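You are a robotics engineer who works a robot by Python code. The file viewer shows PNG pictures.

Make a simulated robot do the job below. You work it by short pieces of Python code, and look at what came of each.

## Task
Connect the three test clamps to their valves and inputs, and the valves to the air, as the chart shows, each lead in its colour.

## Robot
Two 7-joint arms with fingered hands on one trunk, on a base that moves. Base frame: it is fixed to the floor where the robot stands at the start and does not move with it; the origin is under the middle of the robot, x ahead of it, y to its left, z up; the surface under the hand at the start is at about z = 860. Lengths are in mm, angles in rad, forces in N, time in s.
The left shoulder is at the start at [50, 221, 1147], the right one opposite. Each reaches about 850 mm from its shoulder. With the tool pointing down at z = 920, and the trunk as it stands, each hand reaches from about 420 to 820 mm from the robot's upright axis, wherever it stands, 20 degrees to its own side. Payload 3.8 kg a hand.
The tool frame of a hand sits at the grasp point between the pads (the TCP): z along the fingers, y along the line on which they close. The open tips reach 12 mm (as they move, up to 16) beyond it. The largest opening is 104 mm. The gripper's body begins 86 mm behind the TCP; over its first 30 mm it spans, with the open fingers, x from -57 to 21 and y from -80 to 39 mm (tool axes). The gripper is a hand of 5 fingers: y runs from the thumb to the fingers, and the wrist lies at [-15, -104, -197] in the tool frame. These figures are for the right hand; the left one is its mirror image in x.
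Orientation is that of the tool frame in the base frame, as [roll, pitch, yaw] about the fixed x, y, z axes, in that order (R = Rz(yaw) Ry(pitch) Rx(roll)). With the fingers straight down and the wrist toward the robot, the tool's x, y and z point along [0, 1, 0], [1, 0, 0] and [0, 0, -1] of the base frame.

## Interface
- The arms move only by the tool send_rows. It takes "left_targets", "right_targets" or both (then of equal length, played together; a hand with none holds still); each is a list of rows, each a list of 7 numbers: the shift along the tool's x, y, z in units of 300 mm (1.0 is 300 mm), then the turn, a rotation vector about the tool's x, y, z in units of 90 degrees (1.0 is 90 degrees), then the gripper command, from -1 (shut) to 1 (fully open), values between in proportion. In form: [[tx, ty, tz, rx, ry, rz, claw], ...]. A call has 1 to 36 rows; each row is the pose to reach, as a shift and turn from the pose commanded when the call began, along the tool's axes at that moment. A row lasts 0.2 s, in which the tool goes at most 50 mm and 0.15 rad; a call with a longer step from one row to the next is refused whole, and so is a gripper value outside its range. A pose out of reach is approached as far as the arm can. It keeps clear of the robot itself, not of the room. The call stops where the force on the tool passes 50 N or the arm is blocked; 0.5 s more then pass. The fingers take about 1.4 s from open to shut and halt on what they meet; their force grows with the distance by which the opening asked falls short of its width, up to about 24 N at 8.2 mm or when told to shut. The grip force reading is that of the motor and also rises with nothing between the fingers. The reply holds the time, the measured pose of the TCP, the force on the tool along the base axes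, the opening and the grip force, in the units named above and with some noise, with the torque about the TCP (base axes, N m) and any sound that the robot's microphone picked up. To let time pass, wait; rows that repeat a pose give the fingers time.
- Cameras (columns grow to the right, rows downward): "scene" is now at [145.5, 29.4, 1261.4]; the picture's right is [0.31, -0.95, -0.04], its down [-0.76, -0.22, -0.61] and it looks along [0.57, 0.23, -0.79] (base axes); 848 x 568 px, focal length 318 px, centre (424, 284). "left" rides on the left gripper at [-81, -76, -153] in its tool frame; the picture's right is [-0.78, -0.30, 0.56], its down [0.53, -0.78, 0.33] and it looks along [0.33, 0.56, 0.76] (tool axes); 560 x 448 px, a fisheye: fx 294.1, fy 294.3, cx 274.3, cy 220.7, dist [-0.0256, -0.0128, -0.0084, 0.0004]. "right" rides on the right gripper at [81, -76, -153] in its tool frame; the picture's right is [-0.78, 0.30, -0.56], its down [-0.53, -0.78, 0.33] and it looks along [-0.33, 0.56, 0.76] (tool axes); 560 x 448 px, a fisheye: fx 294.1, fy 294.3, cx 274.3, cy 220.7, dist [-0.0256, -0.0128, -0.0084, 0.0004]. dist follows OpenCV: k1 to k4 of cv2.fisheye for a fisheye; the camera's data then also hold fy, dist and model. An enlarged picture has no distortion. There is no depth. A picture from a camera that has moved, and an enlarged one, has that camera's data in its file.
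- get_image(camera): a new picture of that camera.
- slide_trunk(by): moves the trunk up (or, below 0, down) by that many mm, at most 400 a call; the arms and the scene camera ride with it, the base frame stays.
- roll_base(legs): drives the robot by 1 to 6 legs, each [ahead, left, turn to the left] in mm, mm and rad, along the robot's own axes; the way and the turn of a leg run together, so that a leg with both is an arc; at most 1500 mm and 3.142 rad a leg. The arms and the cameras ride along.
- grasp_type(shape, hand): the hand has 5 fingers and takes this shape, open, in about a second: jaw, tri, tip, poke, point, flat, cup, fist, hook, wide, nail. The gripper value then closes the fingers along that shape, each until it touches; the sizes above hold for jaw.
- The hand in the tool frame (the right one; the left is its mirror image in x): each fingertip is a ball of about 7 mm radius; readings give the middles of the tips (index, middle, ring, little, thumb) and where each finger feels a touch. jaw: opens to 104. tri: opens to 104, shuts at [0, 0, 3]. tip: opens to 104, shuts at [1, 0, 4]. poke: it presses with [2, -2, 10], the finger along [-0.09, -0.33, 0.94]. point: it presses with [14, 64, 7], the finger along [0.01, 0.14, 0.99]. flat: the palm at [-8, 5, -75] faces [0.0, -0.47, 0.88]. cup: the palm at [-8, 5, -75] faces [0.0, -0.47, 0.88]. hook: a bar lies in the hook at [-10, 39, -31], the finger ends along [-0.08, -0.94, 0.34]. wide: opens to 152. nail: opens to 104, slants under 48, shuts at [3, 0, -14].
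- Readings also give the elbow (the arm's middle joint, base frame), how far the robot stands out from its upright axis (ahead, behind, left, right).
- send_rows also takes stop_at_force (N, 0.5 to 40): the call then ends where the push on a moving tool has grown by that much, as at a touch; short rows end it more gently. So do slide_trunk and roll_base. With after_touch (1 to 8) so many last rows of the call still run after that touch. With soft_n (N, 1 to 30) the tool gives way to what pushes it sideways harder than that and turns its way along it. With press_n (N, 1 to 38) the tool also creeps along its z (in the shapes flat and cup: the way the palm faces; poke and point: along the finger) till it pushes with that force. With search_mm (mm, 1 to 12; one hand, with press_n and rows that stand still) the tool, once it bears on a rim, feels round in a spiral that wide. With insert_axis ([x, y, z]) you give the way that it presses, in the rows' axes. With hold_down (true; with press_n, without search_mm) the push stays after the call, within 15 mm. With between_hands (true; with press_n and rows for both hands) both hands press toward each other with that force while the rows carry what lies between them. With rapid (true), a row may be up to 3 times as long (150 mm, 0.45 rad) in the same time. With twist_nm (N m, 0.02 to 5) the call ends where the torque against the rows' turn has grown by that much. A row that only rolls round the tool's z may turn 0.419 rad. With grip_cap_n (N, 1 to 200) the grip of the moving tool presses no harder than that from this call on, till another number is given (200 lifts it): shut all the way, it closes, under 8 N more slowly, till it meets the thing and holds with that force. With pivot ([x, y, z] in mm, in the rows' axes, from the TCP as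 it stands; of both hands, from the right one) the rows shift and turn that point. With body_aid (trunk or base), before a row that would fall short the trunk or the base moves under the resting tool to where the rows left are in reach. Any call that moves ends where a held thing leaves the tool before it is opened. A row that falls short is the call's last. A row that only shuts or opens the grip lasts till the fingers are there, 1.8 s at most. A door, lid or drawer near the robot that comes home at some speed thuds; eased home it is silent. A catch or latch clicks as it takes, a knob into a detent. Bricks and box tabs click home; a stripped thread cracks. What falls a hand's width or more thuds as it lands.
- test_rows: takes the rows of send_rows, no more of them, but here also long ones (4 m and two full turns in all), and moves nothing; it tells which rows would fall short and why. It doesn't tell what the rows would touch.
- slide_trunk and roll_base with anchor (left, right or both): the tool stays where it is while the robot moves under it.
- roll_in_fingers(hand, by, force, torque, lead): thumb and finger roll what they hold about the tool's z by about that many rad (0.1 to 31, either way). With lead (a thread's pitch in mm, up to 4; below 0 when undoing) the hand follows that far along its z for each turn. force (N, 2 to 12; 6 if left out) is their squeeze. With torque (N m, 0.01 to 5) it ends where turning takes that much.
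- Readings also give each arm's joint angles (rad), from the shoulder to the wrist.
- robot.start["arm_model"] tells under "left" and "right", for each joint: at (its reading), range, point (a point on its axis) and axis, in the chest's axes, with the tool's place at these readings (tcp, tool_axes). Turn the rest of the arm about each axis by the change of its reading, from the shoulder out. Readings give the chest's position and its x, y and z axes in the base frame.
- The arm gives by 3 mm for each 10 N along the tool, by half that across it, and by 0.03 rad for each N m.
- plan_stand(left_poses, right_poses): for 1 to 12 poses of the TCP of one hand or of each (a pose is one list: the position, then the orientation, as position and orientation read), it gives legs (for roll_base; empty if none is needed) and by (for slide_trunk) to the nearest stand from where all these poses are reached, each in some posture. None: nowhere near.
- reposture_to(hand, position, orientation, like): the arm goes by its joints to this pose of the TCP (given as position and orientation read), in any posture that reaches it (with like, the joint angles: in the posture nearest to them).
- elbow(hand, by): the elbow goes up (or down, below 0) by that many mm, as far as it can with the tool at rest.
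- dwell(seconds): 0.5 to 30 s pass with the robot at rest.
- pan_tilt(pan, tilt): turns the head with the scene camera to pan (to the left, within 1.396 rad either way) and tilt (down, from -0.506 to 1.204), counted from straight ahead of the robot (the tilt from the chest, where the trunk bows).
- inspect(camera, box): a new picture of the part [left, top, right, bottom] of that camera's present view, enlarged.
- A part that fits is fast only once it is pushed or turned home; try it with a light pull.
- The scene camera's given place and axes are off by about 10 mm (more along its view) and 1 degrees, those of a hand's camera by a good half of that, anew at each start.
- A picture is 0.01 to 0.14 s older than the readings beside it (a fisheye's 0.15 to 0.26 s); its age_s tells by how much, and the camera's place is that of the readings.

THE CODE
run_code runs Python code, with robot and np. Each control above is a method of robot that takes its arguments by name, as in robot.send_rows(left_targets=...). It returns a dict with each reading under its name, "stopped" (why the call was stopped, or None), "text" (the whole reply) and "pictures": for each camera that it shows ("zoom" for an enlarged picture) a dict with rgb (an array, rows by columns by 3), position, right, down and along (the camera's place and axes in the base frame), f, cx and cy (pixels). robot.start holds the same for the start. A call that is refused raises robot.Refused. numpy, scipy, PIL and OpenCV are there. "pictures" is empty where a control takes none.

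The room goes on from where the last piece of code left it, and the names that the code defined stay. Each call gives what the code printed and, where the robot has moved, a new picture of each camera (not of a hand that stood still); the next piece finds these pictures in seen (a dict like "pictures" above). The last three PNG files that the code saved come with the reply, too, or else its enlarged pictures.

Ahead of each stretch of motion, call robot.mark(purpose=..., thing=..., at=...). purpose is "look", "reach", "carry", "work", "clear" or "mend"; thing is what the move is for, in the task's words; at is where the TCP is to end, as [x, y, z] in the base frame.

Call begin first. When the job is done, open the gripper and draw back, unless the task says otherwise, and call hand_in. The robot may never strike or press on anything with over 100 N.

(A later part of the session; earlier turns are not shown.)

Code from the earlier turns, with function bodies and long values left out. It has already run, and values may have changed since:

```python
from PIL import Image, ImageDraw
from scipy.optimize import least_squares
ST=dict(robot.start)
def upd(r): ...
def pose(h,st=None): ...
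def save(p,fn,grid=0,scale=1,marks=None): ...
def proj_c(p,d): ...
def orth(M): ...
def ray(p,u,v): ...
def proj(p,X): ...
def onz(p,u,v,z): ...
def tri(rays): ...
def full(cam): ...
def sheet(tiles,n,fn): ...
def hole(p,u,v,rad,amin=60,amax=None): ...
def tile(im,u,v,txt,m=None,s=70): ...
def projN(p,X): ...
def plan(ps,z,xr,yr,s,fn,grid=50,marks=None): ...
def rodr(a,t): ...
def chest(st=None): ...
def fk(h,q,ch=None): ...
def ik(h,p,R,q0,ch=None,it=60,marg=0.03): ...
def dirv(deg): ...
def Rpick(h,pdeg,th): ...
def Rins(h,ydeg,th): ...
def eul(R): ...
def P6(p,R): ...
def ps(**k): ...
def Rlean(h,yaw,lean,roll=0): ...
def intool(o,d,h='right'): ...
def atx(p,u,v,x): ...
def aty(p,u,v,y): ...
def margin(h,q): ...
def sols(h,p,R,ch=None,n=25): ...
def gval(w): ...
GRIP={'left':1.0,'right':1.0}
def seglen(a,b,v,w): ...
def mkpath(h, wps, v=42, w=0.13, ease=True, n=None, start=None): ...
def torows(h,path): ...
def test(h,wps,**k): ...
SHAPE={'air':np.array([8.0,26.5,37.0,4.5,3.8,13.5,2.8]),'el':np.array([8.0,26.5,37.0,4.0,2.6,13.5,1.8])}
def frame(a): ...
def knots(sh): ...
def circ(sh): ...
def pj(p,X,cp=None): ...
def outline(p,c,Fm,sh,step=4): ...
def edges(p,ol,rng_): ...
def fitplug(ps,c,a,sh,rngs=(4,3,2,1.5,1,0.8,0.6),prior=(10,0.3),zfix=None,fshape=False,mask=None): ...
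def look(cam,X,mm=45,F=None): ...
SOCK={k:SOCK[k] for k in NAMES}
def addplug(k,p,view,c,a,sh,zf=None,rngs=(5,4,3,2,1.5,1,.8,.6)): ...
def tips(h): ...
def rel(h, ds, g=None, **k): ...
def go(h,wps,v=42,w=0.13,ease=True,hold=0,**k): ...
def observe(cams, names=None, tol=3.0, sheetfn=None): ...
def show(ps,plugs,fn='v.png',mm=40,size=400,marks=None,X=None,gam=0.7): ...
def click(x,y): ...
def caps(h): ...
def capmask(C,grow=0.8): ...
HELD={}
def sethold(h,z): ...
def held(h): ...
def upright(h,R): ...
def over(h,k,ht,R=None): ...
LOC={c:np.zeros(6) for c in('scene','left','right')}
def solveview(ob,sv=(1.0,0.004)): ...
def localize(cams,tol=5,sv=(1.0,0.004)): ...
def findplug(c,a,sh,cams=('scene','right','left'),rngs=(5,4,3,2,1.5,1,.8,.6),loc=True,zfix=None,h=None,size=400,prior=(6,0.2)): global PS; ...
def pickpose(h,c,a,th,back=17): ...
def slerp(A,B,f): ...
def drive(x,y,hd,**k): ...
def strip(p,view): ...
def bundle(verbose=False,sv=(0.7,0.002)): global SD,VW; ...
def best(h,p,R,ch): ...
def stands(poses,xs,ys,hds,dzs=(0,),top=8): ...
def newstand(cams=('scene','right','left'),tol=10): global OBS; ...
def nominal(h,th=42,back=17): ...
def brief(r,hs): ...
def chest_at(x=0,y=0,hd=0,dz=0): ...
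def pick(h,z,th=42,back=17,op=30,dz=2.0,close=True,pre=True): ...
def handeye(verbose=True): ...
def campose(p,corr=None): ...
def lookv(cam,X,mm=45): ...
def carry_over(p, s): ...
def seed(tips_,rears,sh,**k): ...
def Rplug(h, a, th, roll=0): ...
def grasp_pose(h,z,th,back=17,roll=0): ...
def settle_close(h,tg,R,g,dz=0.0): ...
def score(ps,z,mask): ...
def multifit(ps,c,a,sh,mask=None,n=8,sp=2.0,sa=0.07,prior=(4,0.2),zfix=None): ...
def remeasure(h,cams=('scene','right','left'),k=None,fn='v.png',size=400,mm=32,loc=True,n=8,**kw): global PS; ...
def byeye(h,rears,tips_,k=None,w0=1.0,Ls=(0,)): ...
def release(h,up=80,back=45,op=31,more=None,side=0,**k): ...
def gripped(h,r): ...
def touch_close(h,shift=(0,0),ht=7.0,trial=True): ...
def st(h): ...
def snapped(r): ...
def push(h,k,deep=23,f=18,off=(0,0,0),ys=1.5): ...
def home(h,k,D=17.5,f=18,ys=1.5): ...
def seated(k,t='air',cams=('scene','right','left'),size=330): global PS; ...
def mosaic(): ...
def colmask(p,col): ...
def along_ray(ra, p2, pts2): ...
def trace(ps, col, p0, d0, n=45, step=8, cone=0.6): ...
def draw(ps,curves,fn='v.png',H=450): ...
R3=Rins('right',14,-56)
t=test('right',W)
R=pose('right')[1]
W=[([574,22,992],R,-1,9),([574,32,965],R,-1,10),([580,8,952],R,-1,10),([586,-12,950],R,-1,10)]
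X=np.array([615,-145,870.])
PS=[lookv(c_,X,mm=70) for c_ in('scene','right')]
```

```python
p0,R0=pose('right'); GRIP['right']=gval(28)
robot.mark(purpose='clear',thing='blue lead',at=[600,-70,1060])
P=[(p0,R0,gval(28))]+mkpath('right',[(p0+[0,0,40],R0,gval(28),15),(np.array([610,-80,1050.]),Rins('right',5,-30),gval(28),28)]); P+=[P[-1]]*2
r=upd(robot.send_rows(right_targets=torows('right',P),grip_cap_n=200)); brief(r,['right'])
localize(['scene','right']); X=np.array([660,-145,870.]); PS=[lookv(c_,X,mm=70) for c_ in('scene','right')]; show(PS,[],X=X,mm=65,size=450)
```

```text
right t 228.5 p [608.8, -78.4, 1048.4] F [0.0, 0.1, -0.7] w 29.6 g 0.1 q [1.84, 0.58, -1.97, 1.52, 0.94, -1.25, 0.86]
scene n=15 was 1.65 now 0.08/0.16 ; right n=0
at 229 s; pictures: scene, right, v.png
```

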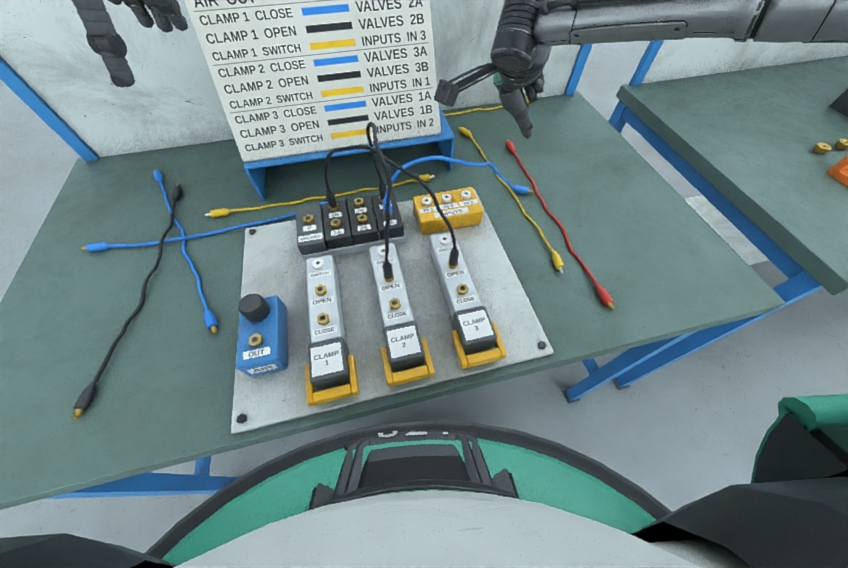

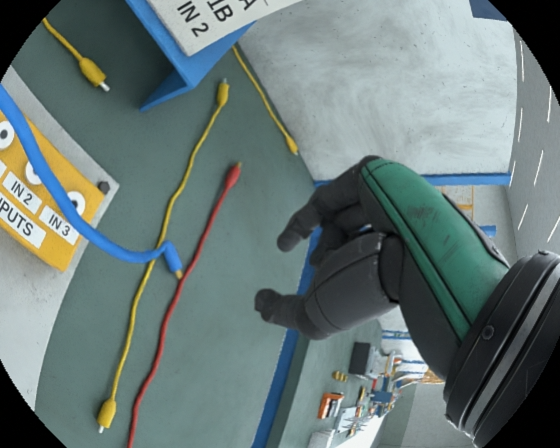

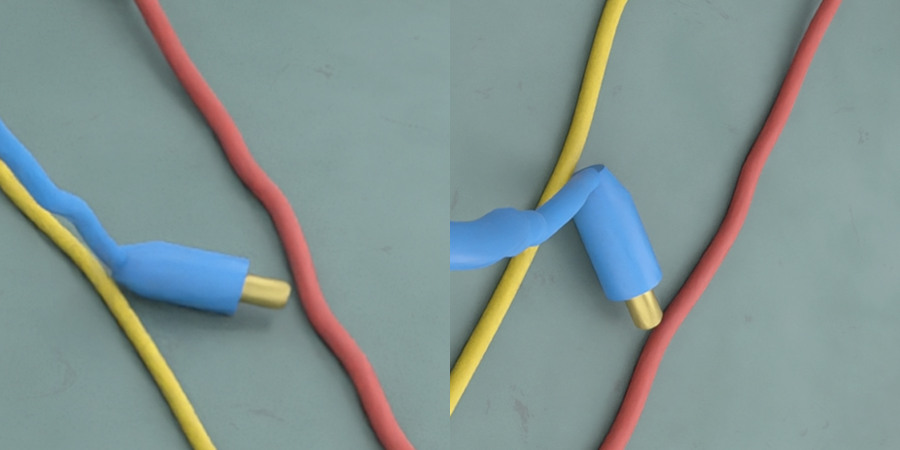

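```python
c,a=seed([(287,294),(651,322)],[(117,262),(592,176)],SHAPE['air'])
zB=findplug(c,a,SHAPE['air'],cams=('scene','right'),loc=False,rngs=(2,1.5,1,.8,.6))
tg,Rg,g=grasp_pose('right',(zB[0],zB[1]*[1,1,0]),58,16); print(g,'cam',tg+Rg@[88,-91,-162])
robot.mark(purpose='reach',thing='blue lead, free plug',at=tg.tolist())
W=[(tg+[0,-15,80],Rg,gval(28),32),(tg+[0,0,14],Rg,gval(28),16)]
t=test('right',W+[(tg,Rg)]); print(t)
if t.startswith('every'):
    r=go('right',W,hold=2)
    z=findplug(zB[0],zB[1],SHAPE['air'],cams=('scene','right'),h='right',rngs=(6,4,3,2,1.5,1,.8,.6))
```

```text
tip (array([ 636.23, -159.34,  865.48]), [0.91135625282649, 0.9113562528264153]) rear (array([ 653.32, -114.57,  865.03]), [1.5545895430299423, 1.5545895430298646]) len 47.9
face [ 643.72 -148.61  861.46] axis [-0.37 -0.93  0.02] deg -111.6 [(164, 0.07), (129, 0.04)]
[ 649.62 -133.75  861.46] cam [624.76  50.33 955.67]
every row is in reach
right fingertips at the last pose, as now bent (base frame): [[670.0, -143.0, 863.0], [654.0, -115.0, 911.0], [648.0, -123.0, 927.0], [643.0, -129.0, 938.0], [629.0, -126.0, 864.0]]
right t 231.0 p [648.5, -134.5, 882.1] F [-0.2, -0.3, 0.5] w 29.6 g 0.0 q [1.41, 0.16, -2.0, 0.61, 0.94, -1.19, 1.0]
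  err [-1.65 -2.1   3.18] [ 0.02  0.28 -0.06]
scene n=15 was 1.52 now 0.07/0.16 ; right n=0
face [ 642.72 -146.29  862.99] axis [-0.23 -0.96 -0.17] deg -103.5 [(79, 0.13), (76, 0.11)]
at 231 s; pictures: scene, right, v.png
```

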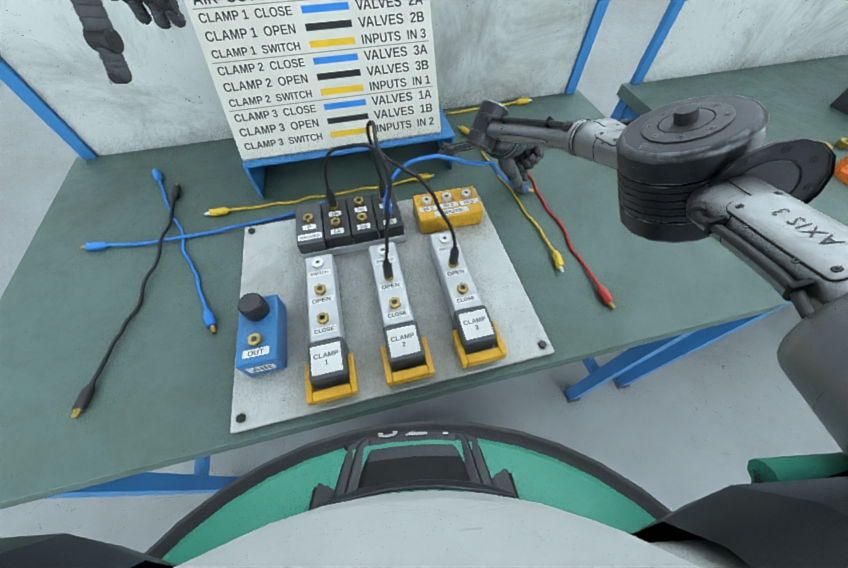

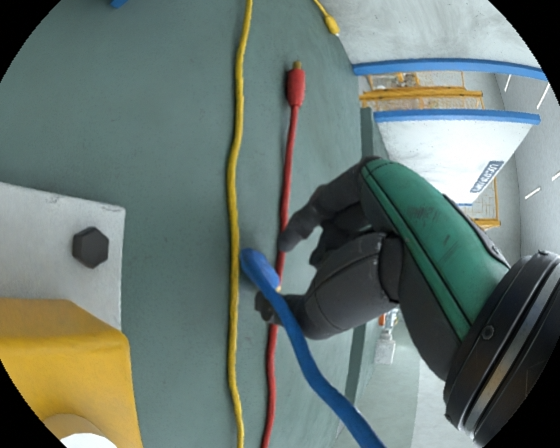

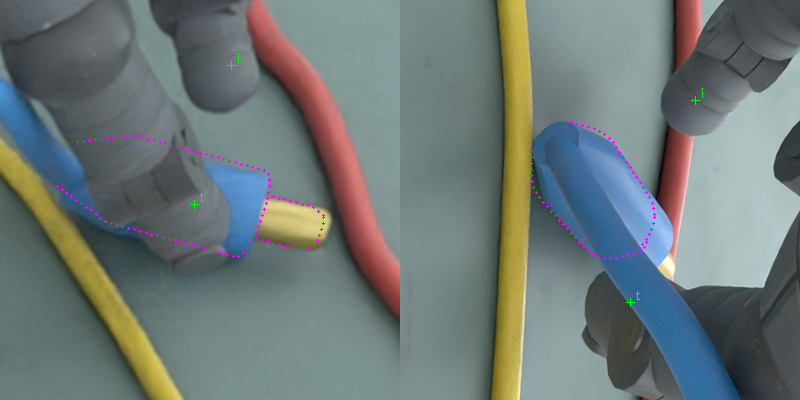

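```python
cB=np.array([641.5,-147.3,865.0]); aB=dirv(-111.5)
tg,Rg,g=grasp_pose('right',(cB,aB),41,17); print(g,'cam',tg+Rg@[88,-91,-162])
t=test('right',[(tg+[0,0,10],Rg),(tg,Rg)]); print(t)
print(ST['chest position'],ST['trunk travel left (down, up)'],ST['robot x, y, heading'])
```

```text
[ 647.73 -131.48  865.  ] cam [629.91  71.57 907.75]
right hand would fall short: row 3, 4, 5 (row 3: the arm is stretched; short by 4.0 mm and 0.105 rad; the last pose is in reach with the trunk moved by -150.0 mm; with body_aid the robot looks for a place from which the rows are in reach)
right fingertips at the last pose, as now bent (base frame): [[670.0, -138.0, 864.0], [658.0, -98.0, 903.0], [654.0, -101.0, 922.0], [650.0, -104.0, 934.0], [629.0, -122.0, 864.0]]
[-22.2, 131.6, 1257.4] [-329.0, 127.0] [-3.9, 133.3, 0.001]
at 231 s; pictures: scene
```

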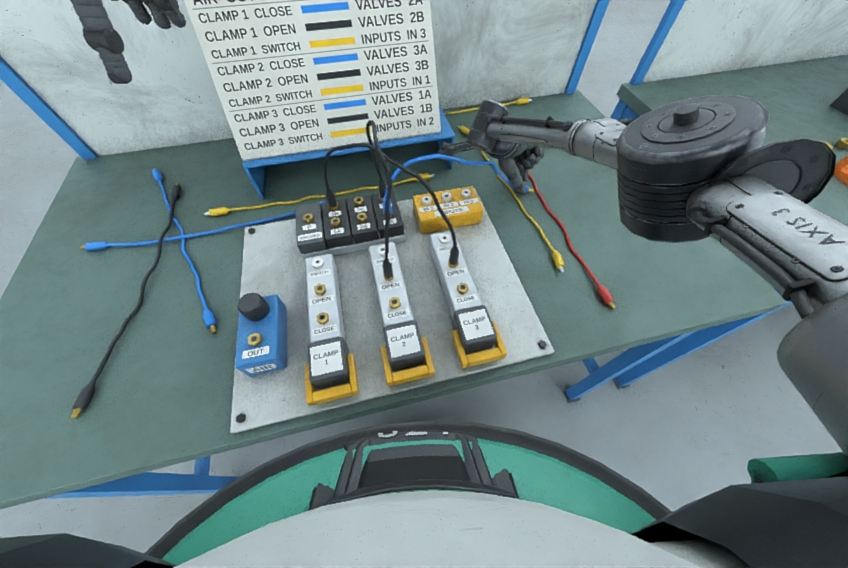

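```python
r=drive(12,131,10,anchor='right'); brief(r,['right']); newstand(('scene','left'))
zB=findplug(cB,aB,SHAPE['air'],cams=('scene',),h='right',rngs=(4,3,2,1.5,1,.8,.6),prior=(3,0.02),zfix=865.3)
tg,Rg,g=grasp_pose('right',(zB[0]*[1,1,0]+[0,0,865.3],aB),41,17); print(g)
t=test('right',[(tg+[0,0,10],Rg),(tg,Rg)]); print(t)
```

```text
base [7.6, 130.1, 0.17] took 2.6 None None
right t 233.6 p [648.3, -136.8, 880.1] F [0.1, -0.8, -0.6] w 29.6 g 0.0 q [1.52, 0.55, -2.09, 1.1, 0.91, -1.29, 1.25]
[('scene', 15), ('left', 10)]
scene [ 0.31  9.32 -6.89] [-0.58  0.21  0.34]
left [2.75 1.98 8.42] [-0.26 -0.29  0.27]
right [-3.39  5.33  1.92] [-0.02 -0.11 -0.35]
O2 [389.49 169.21 918.2 ] plug z 865.3814460685433 stands {0: [0.36, 0.75, -0.04], 1: [0.24, -2.22, -0.09], 2: [0.51, 0.37, -0.05], 3: [0.09, -0.38, -0.07], 4: [0.86, -0.08, -0.03], 5: [-2.05, 0.23, -0.07], 6: [-0.0, 0.0, 0.0]}
scene n=15 was 0.13 now 0.05/0.15
face [ 641.58 -145.93  865.3 ] axis [-0.35 -0.94  0.  ] deg -110.2 [(66, 0.0)]
[ 647.81 -130.11  865.3 ]
every row is in reach
right fingertips at the last pose, as now bent (base frame): [[667.0, -138.0, 866.0], [656.0, -97.0, 906.0], [652.0, -100.0, 925.0], [649.0, -103.0, 937.0], [627.0, -121.0, 867.0]]
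at 234 s; pictures: scene, right, left, v.png
```

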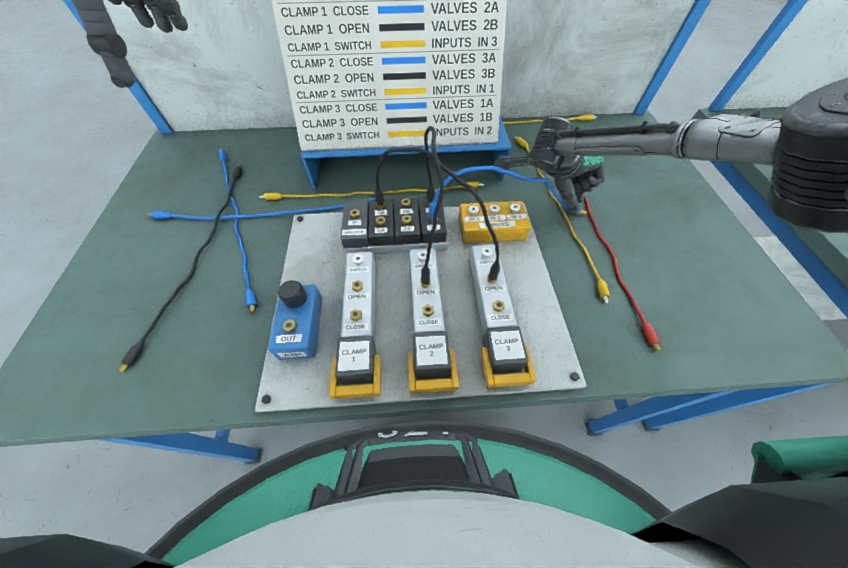

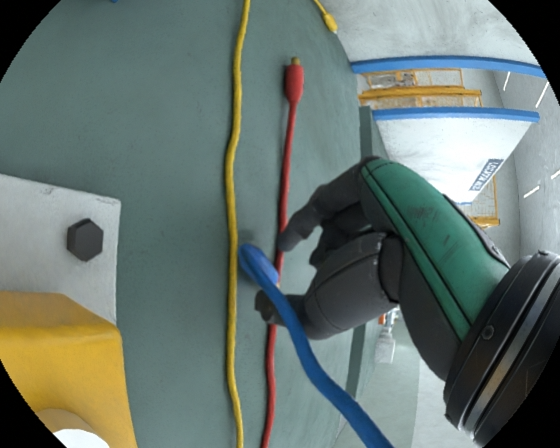

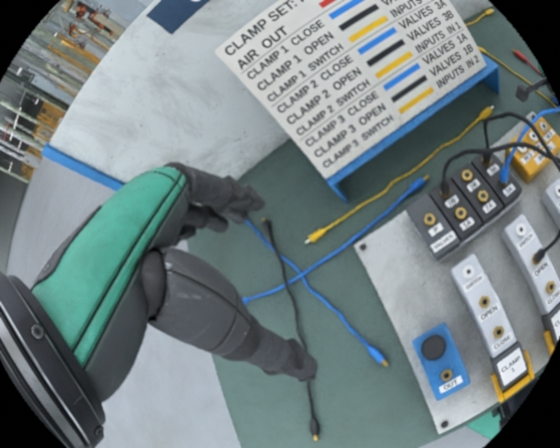

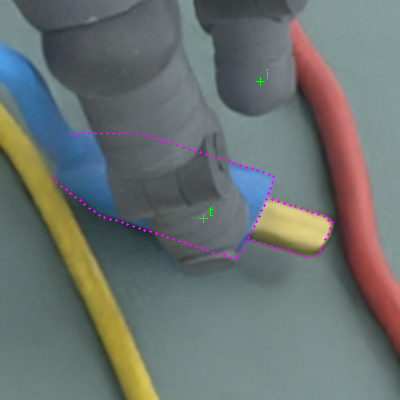

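```python
r=go('right',[(tg+[0,0,8],Rg,gval(25),6)],w=0.07,hold=2,stop_at_force=3)
z=findplug(zB[0],zB[1],SHAPE['air'],cams=('scene','right'),h='right',rngs=(4,3,2,1.5,1,.8,.6),prior=(3,0.05),size=450)
```

```text
right t 235.4 p [648.6, -127.1, 875.9] F [0.4, -0.3, -0.2] w 25.0 g 0.0 q [1.41, 0.28, -2.14, 0.74, 0.91, -1.43, 1.05]
  err [-0.09  0.78 -0.28] [-0.24 -0.01 -0.26]
scene n=15 was 0.12 now 0.05/0.15 ; right n=0
face [ 642.62 -148.45  866.88] axis [-0.41 -0.91  0.02] deg -114.3 [(91, 0.19), (81, 0.14)]
at 235 s; pictures: scene, right, v.png
```

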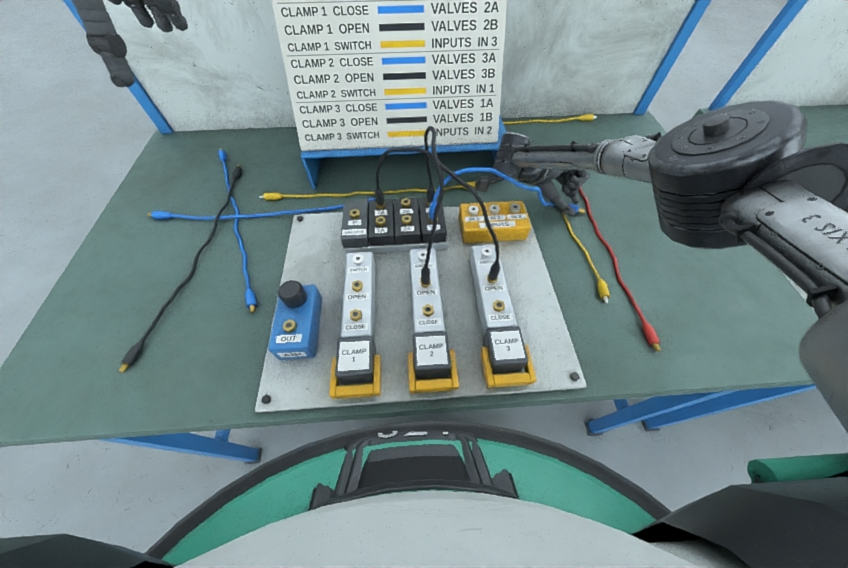

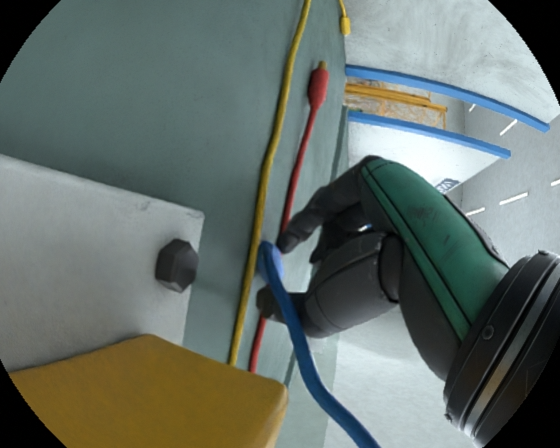

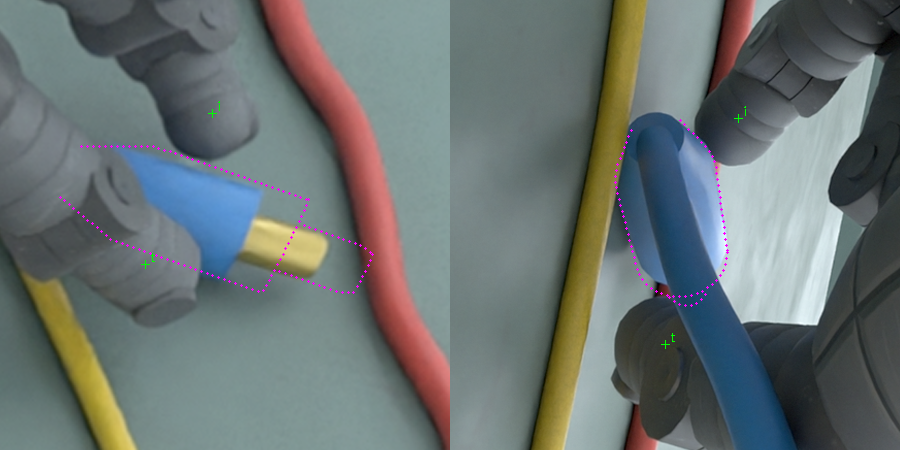

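```python
def touch_close(h,shift=(0,0),ht=7.0,trial=True,lift=0.8):
    s=np.r_[shift[:2],0]; ds=[d for d in (ht-7,ht-5,ht-3,ht-1.5,ht-0.5,ht+0.5,ht+1.3,ht+2.1,ht+2.9) if d>0]
    r=rel(h,[s-[0,0,d] for d in ds],stop_at_force=2.0)
    if not (r['stopped'] or r.get(h+'_touch')): print('no touch'); lift=0
    r=rel(h,[[0,0,lift]]*3,g=[GRIP[h],-1,-1]); st(h)
    if trial and r.get(h+'_touch'):
        r=rel(h,[[0,0,d] for d in (2,6,12,12,12)],g=-1); st(h)
    return r
R=pose('right')[1]
r=touch_close('right',shift=-4*aB+2.5*R[:,1],ht=6.5)
```

```text
right t 237.4 p [651.8, -123.0, 869.7] F [0.5, -0.6, 1.8] w 24.0 g 0.0 q [1.37, 0.23, -2.13, 0.65, 0.91, -1.4, 1.03]
   STOPPED: stopped in row 7 (right hand): the force on the tool changed by as much as was asked; the commanded pose now lies on the row's line, as far along as the tool got {'right_touch': [[2.9, 21.0, 13.5], None, None, None, [3.6, -23.4, 12.4]]}
right t 239.0 p [653.9, -124.6, 869.9] F [-0.5, -0.3, 0.1] w 7.2 g 23.5 q [1.38, 0.24, -2.13, 0.66, 0.91, -1.4, 1.03]
    {'right_touch': [[0.7, 7.4, 3.7], None, None, None, [-3.9, -7.6, 3.9]]}
  tips [1.0, 10.7, 3.6] [-5.3, -14.1, 3.6]
right t 240.4 p [652.7, -123.6, 884.0] F [-0.5, -0.3, 0.0] w 6.5 g 24.4 q [1.41, 0.27, -2.12, 0.73, 0.9, -1.44, 1.04]
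    {'right_touch': [[0.2, 5.6, 3.3], None, None, None, [-6.4, -7.8, 3.8]]}
  tips [1.6, 10.7, 3.8] [-7.1, -13.0, 2.0]
at 240 s; pictures: scene, right
```

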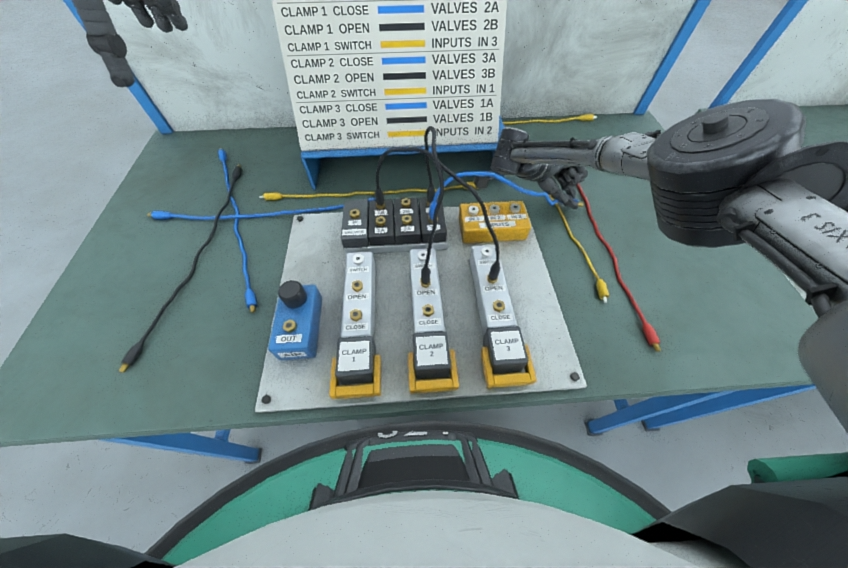

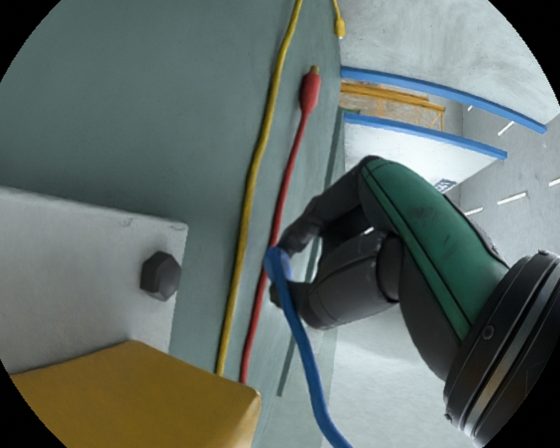

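```python
HELD['right']=(np.array([-13.,-1,17]),np.array([-0.656,0,0.755]),SHAPE['air'])
localize(['scene']); c,a,sh=held('right'); PS=[lookv(c_,c-15*a) for c_ in('scene','right')]
t=tips('right'); show(PS,[],X=c-15*a,size=500,mm=35,marks={'i':t[0],'t':t[1]})
```

```text
scene n=15 was 0.11 now 0.06/0.16
at 240 s; pictures: v.png
```

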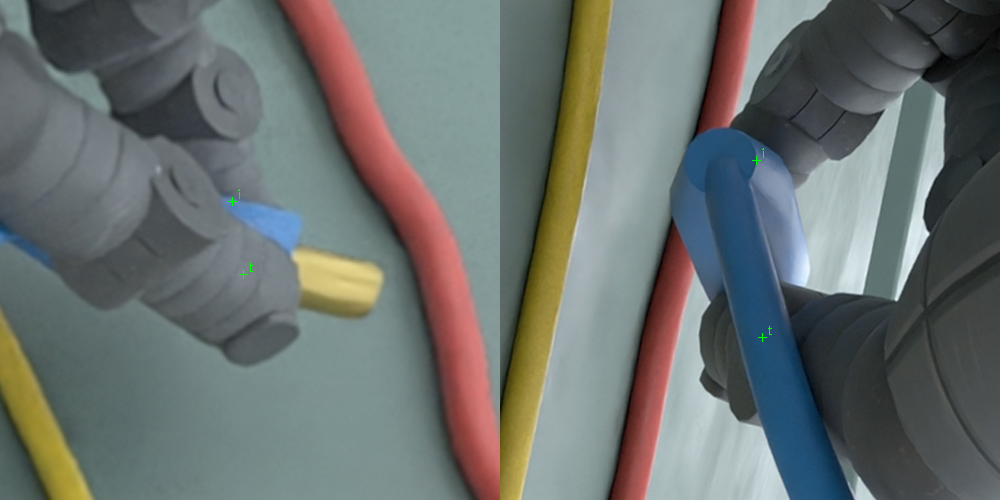

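```python
robot.mark(purpose='mend',thing='blue lead, free plug',at=[655,-118,870])
b=-6*aB
r=rel('right',[[0,0,-5],[0,0,-10],[0,0,-12],[0,0,-12],b*0.5+[0,0,-9],b+[0,0,-6],b+[0,0,-6],b+[0,0,-6]],g=[-1,-1,-1]+[gval(27)]*5)
localize(['scene']); X=tips('right').mean(0)-[0,0,8]; PS=[lookv(c_,X) for c_ in('scene','right')]
t=tips('right'); show(PS,[],X=X,size=500,mm=35,marks={'i':t[0],'t':t[1]})
```

```text
right t 242.7 p [656.2, -117.6, 877.2] F [0.0, 0.1, 0.0] w 30.5 g 0.0 q [1.38, 0.23, -2.11, 0.65, 0.9, -1.42, 1.02]
scene n=15 was 0.10 now 0.07/0.19
at 243 s; pictures: scene, right, v.png
```

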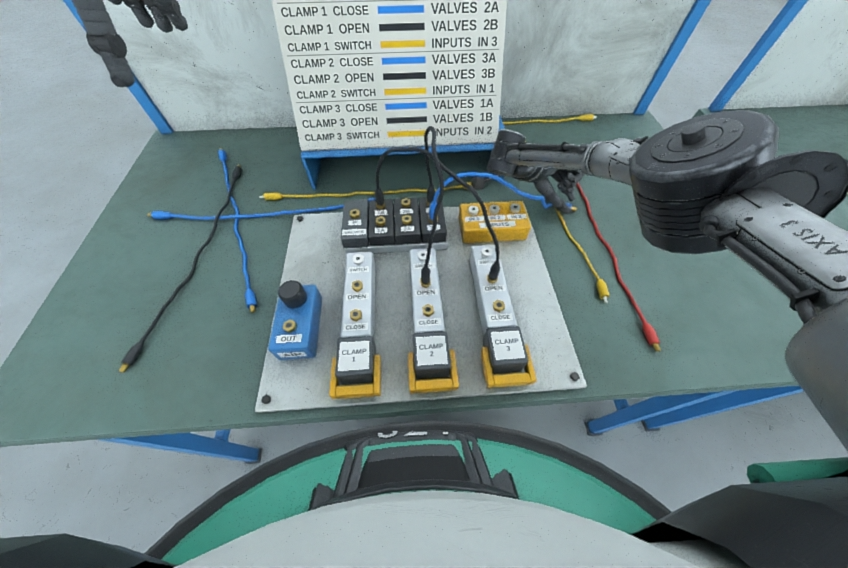

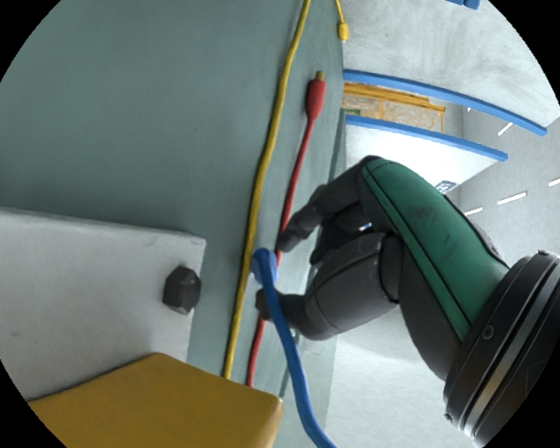

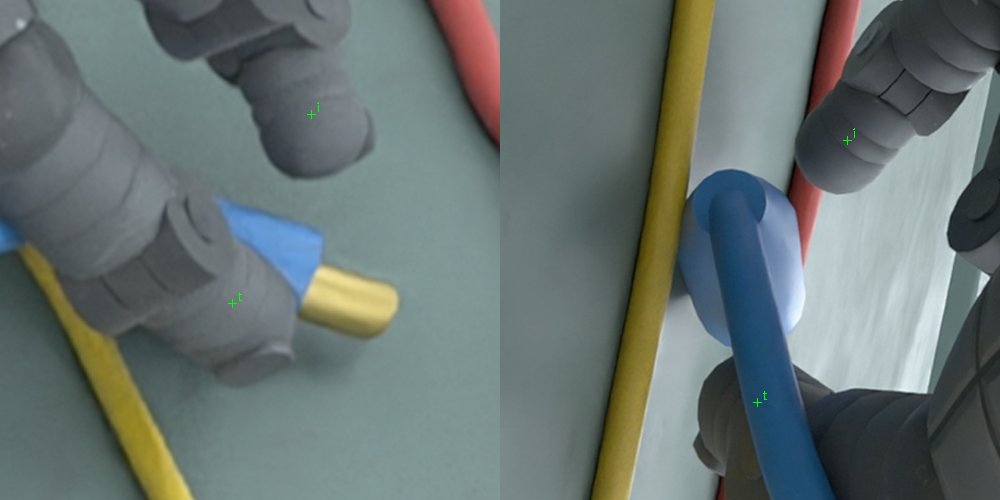

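```python
def eyefit(c0,a0,sh,pts,zf=None,w0=8):
    # pts: list of (x,y in the shown picture, distance along the axis from the face)
    Rs=[(click(x,y),s) for x,y,s in pts]; Fm=frame(np.array(a0,float)); c0=np.array(c0,float)
    def un(x): a=Fm@np.r_[x[3:5],1]; return c0+x[:3],a/np.linalg.norm(a)
    def f(x):
        c,a=un(x); return np.concatenate([np.cross(c+s*a-o,d)/0.4 for (o,d),s in Rs]+[x[:3]/w0,x[3:5]/0.3]+([[(c[2]-zf)/0.5]] if zf else []))
    s=least_squares(f,np.zeros(5)); c,a=un(s.x); print('eye',c,a,round(np.degrees(np.arctan2(a[1],a[0])),1),'res',round(np.abs(s.fun[:3*len(pts)]).max()*0.4,2)); return c,a,sh
z=eyefit([650,-130,865.3],aB,SHAPE['air'],[(391,316,13),(308,277,0),(730,203,-37)],zf=865.3)
z2=fitplug([PS[0]],z[0],z[1],z[2],rngs=(1,.8,.6),mask=capmask(caps('right')),prior=(1,0.05)); print(z2)
t=tips('right'); print('tips',t,'mid-g',t.mean(0)-(z[0]-17*z[1])); show(PS,[z[:3]],X=X,size=400,mm=35)
```

```text
eye [ 651.3  -127.24  865.27] [-0.2  -0.97 -0.13] -101.3 res 0.77
(array([ 651.97, -126.62,  864.13]), array([-0.21, -0.97, -0.1 ]), array([ 8.1 , 25.7 , 37.  ,  4.15,  4.  , 13.  ,  3.3 ]), [(79, 0.04)])
tips [[ 674.9  -127.67  874.8 ]
 [ 636.13 -112.04  874.48]] mid-g [ 0.9  -9.14  7.17]
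at 243 s; pictures: v.png
```

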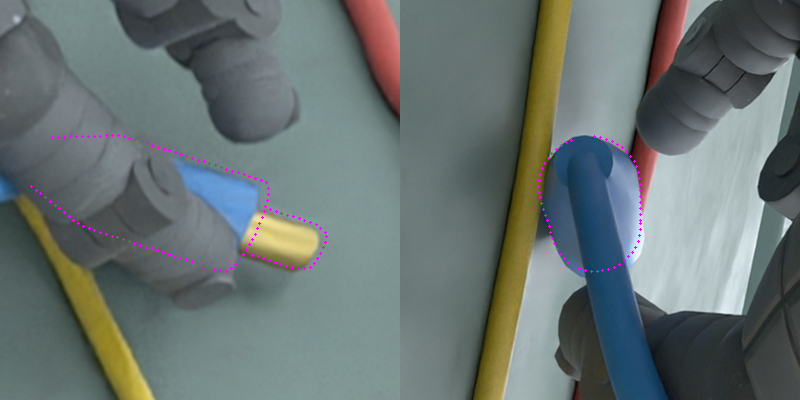

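```python
A=lookv('scene',[630,-135,862],mm=75); plan([A],861,(540,720),(-220,-50),3.2,'p.png',grid=10,marks={'face':z[0],'rear':z[0]-37*z[1]});
```

```text
at 243 s; pictures: p.png
```

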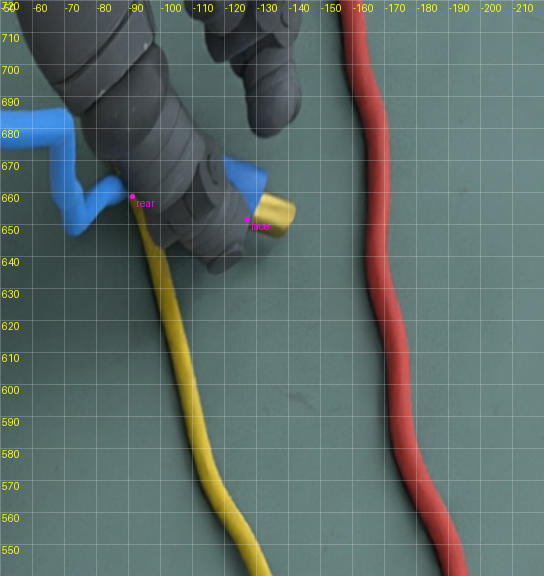

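```python
zB=(np.array([651.6,-127,865.0]),np.array([-0.205,-0.97,-0.11]),SHAPE['air'])
tg,Rg,g=grasp_pose('right',zB,55,14); print(g,'cam',tg+Rg@[88,-91,-162])
W=[(tg+[0,-2,9],Rg,gval(26),6)]
r=go('right',W,w=0.08,hold=2)
localize(['scene']); X=tips('right').mean(0)-[0,0,8]; PS=[lookv(c_,X) for c_ in('scene','right')]
t=tips('right'); show(PS,[zB],X=X,size=450,mm=35,marks={'i':t[0],'t':t[1]})
```

```text
[ 654.47 -113.42  866.54] cam [597.73  58.2  970.  ]
right t 245.0 p [653.0, -114.6, 878.6] F [0.3, -0.8, -0.1] w 27.5 g 0.0 q [1.53, 0.61, -2.07, 1.22, 0.83, -1.18, 1.21]
  err [-1.73 -0.4  -0.47] [-0.11  0.21 -0.01]
scene n=15 was 0.10 now 0.06/0.17
at 245 s; pictures: scene, right, v.png
```

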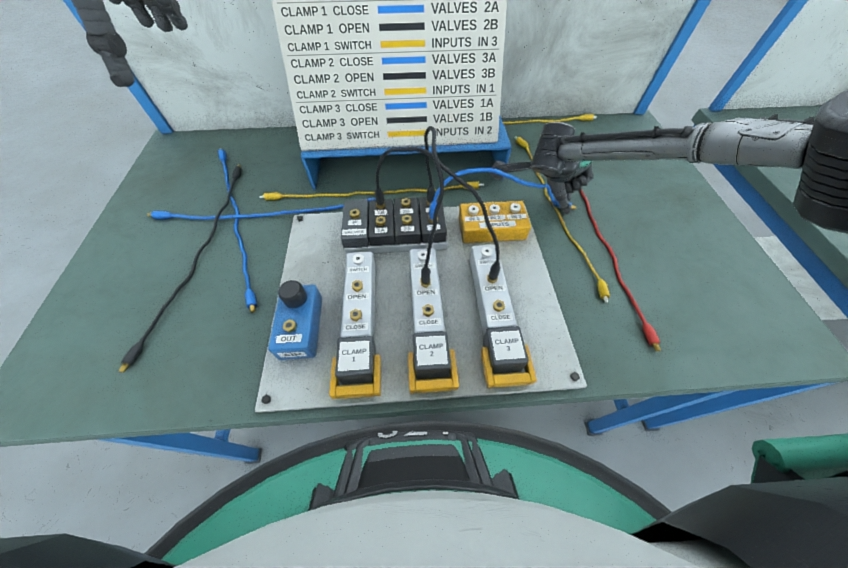

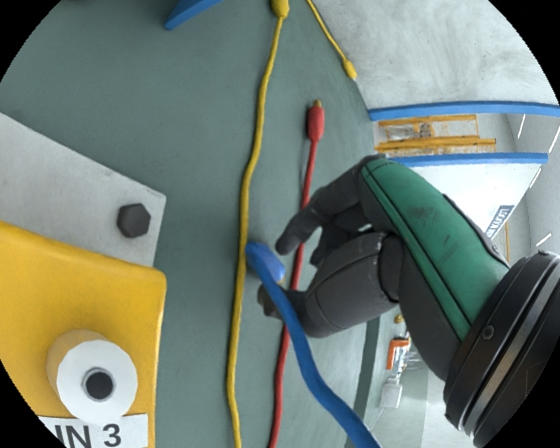

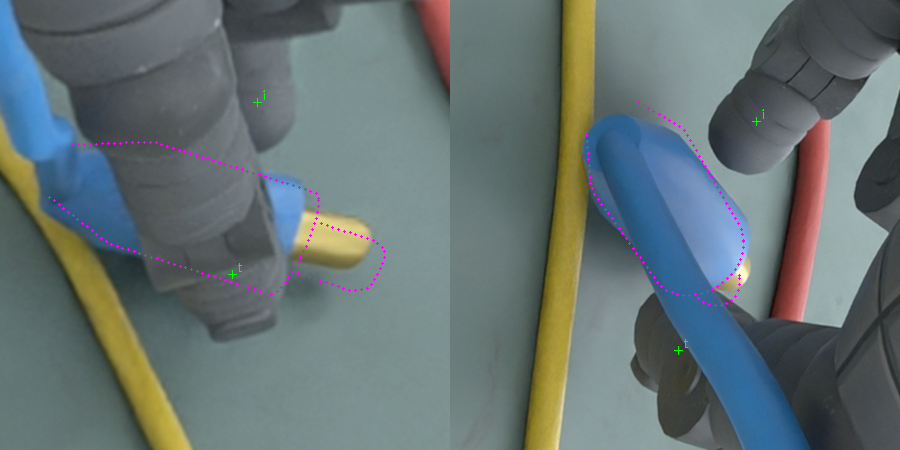

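```python
import inspect as _insp
print(zB[:2]); print({k:np.round(v,1).tolist() for k,v in SOCK.items()}); print(pose('right'),tips('right'))
```

```text
(array([ 651.6, -127. ,  865. ]), array([-0.2 , -0.97, -0.11]))
{'OUT': [282.5, 368.3, 922.1], 'P': [526.3, 321.7, 924.2], '1B': [558.0, 276.7, 924.2], '2B': [567.1, 227.5, 924.3], '3B': [576.2, 178.3, 924.3], '1A': [512.7, 268.3, 924.3], '2A': [521.8, 219.1, 924.2], '3A': [530.9, 169.9, 924.3], 'IN1': [569.7, 92.6, 916.2], 'IN2': [577.4, 51.2, 916.2], 'IN3': [585.0, 9.8, 916.2], 'S1': [422.8, 292.5, 918.1], 'O1': [368.6, 282.4, 918.2], 'C1': [314.4, 272.4, 918.2], 'S2': [443.7, 179.3, 918.1], 'O2': [389.5, 169.2, 918.2], 'C2': [335.4, 159.2, 918.2], 'S3': [464.6, 66.0, 918.1], 'O3': [410.4, 56.0, 918.2], 'C3': [356.2, 46.0, 918.2], 'K2n': [345.1, -296.6, 865.4], 'Rn': [350.3, -221.8, 865.4], 'K1n': [469.6, -243.2, 865.4], 'Y1n': [440.8, -172.0, 865.5], 'B1n': [469.2, -121.1, 865.5], 'K2f': [805.6, -210.2, 865.5], 'Rf': [812.8, -140.3, 865.5], 'K1f': [930.1, -155.9, 865.5], 'Y1f': [902.7, -86.8, 865.5], 'B1f': [924.4, -6.4, 865.4], 'Y3r': [1020.5, -225.9, 865.4]}
(array([ 653. , -114.6,  878.6]), array([[ 0.18,  0.98, -0.1 ],
       [ 0.86, -0.21, -0.47],
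       [-0.48, -0.  , -0.88]])) [[ 671.92 -120.77  874.68]
 [ 632.48 -111.53  875.36]]
at 245 s; pictures: none, as the robot has not moved
```

```python
localize(['scene','right','left'])
F=full('scene'); save(F,'a.png'); 
Fr=full('right'); Fl=full('left')
Image.fromarray(np.hstack([Fr['rgb'],Fl['rgb']]).astype(np.uint8)).save('b.png')
MS=mosaic(); plan(MS,865,(250,1100),(-450,300),1.2,'c.png',marks={k:SOCK[k] for k in ['C2','3A','IN3']})
```

```text
scene n=15 was 0.11 now 0.04/0.16 ; right n=1 ; left n=10 was 0.77 now 0.07/0.09
at 245 s; pictures: a.png, b.png, c.png
```

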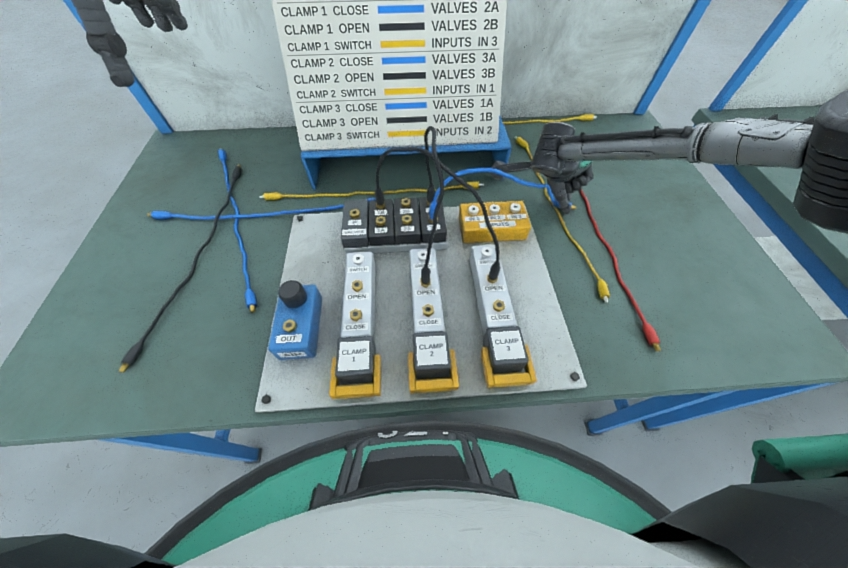

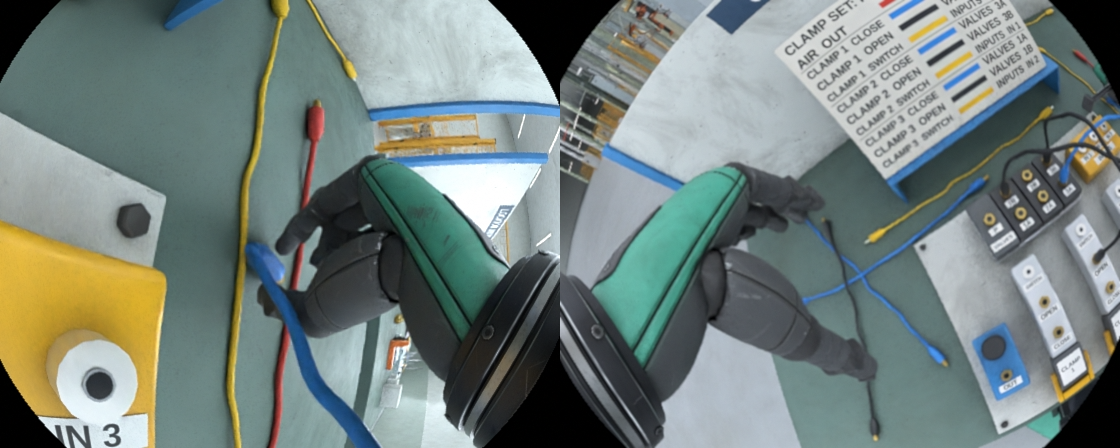

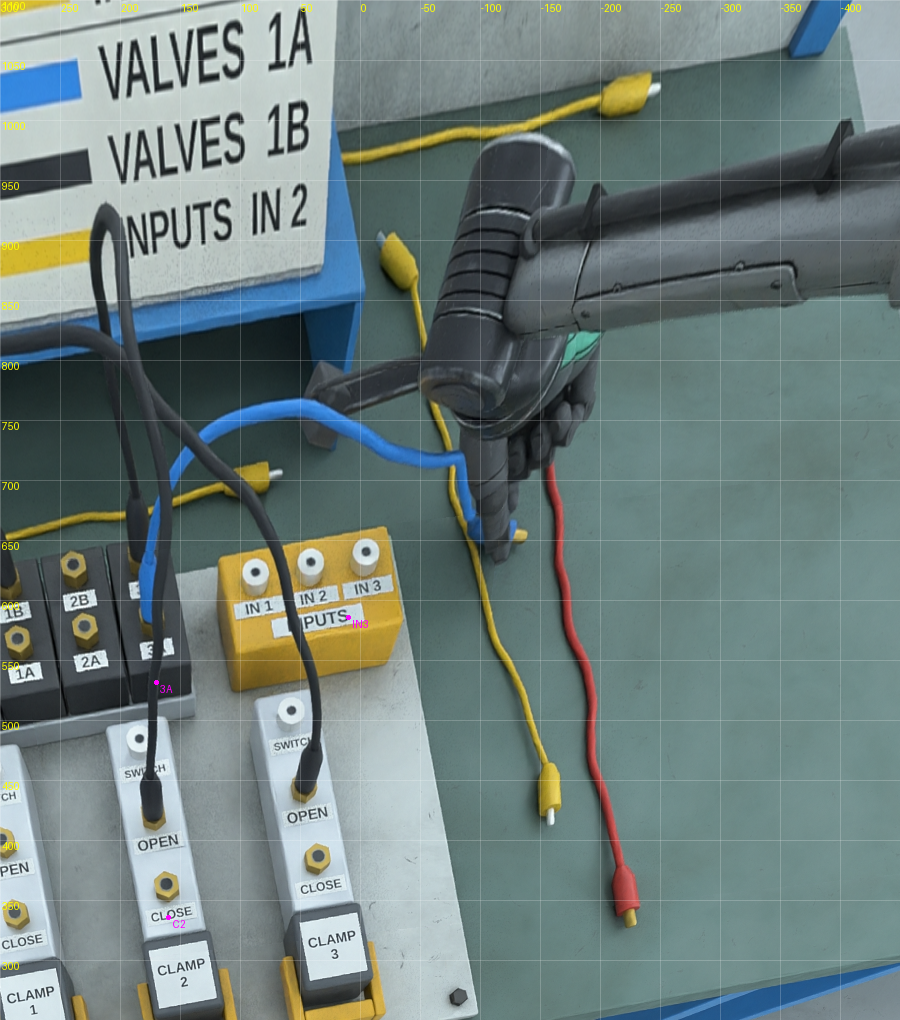

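```python
z=findplug(np.array([653,-125,865.]),np.array([-0.14,-0.98,-0.11]),SHAPE['air'],cams=('scene','right'),h='right',loc=False,rngs=(3,2,1.5,1,.8,.6),prior=(3,0.1))
t=tips('right'); print(t, t.mean(0), z[0]-13*z[1]); print(ST['right_fingertips'])
```

```text
face [ 651.98 -123.98  867.56] axis [-0.07 -0.99 -0.12] deg -94.2 [(35, 0.02), (109, 0.07)]
[[ 671.92 -120.77  874.68]
 [ 632.48 -111.53  875.36]] [ 652.2  -116.15  875.02] [ 652.93 -111.12  869.18]
[[0.0, 19.8, 4.4], [-8.4, -4.1, -47.5], [-24.7, -8.2, -56.2], [-36.0, -8.2, -61.9], [0.5, -20.7, 3.5]]
at 245 s; pictures: v.png
```

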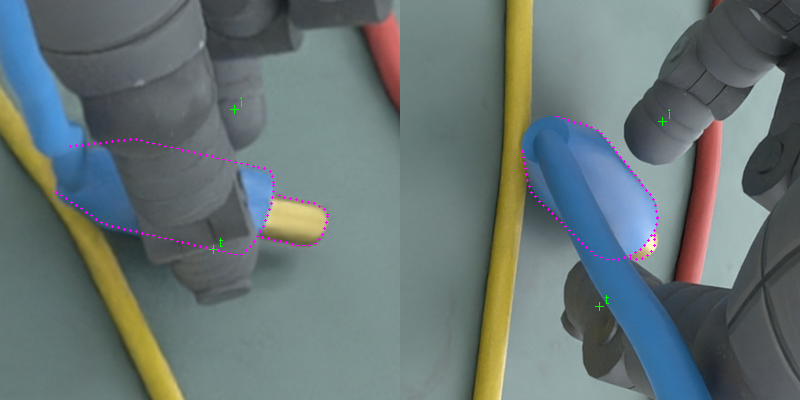

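```python
h='right'
p,R=pose(h)
robot.mark(purpose='reach',thing='blue lead',at=(p+[0.3,3,-8.5]).tolist())
r=rel(h,[[0.3,3,-d] for d in (2,4,6,7.5,8.5)],stop_at_force=2.0)
print(r.get('right_touch'),tips(h).mean(0))
r=rel(h,[[0,0,0.5 if r['stopped'] else 0]]*3,g=-1,grip_cap_n=7); st(h); print(r.get('right_touch'),tips(h).mean(0))
z=findplug(z[0],z[1],SHAPE['air'],cams=('scene','right'),h='right',loc=False,rngs=(3,2,1.5,1,.8,.6),prior=(3,0.1))
```

```text
right t 246.6 p [653.6, -112.5, 872.6] F [-0.6, 0.6, 0.5] w 27.8 g 0.0 q [1.52, 0.6, -2.07, 1.21, 0.82, -1.18, 1.22]
   STOPPED: stopped in row 5 (right hand): the force on the tool changed by as much as was asked; the commanded pose now lies on the row's line, as far along as the tool got {'right_touch': [[2.9, 21.8, 11.8], None, None, None, [4.1, -23.6, 12.1]]}
[[2.9, 21.8, 11.8], None, None, None, [4.1, -23.6, 12.1]] [ 652.8  -114.06  869.02]
right t 247.9 p [653.8, -112.2, 873.4] F [-0.8, -0.4, 1.4] w 11.2 g 3.1 q [1.52, 0.6, -2.07, 1.2, 0.82, -1.18, 1.21]
    {'right_touch': [[2.0, 5.7, 4.1], None, None, None, [-0.6, -11.3, 4.1]]}
  tips [0.4, 9.8, 4.0] [-0.3, -15.5, 3.4]
[[2.0, 5.7, 4.1], None, None, None, [-0.6, -11.3, 4.1]] [ 650.64 -113.31  870.14]
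face [ 647.32 -123.3   867.03] axis [-0.29 -0.95 -0.07] deg -107.0 [(60, 0.05), (86, 0.12)]
at 248 s; pictures: scene, right, v.png
```

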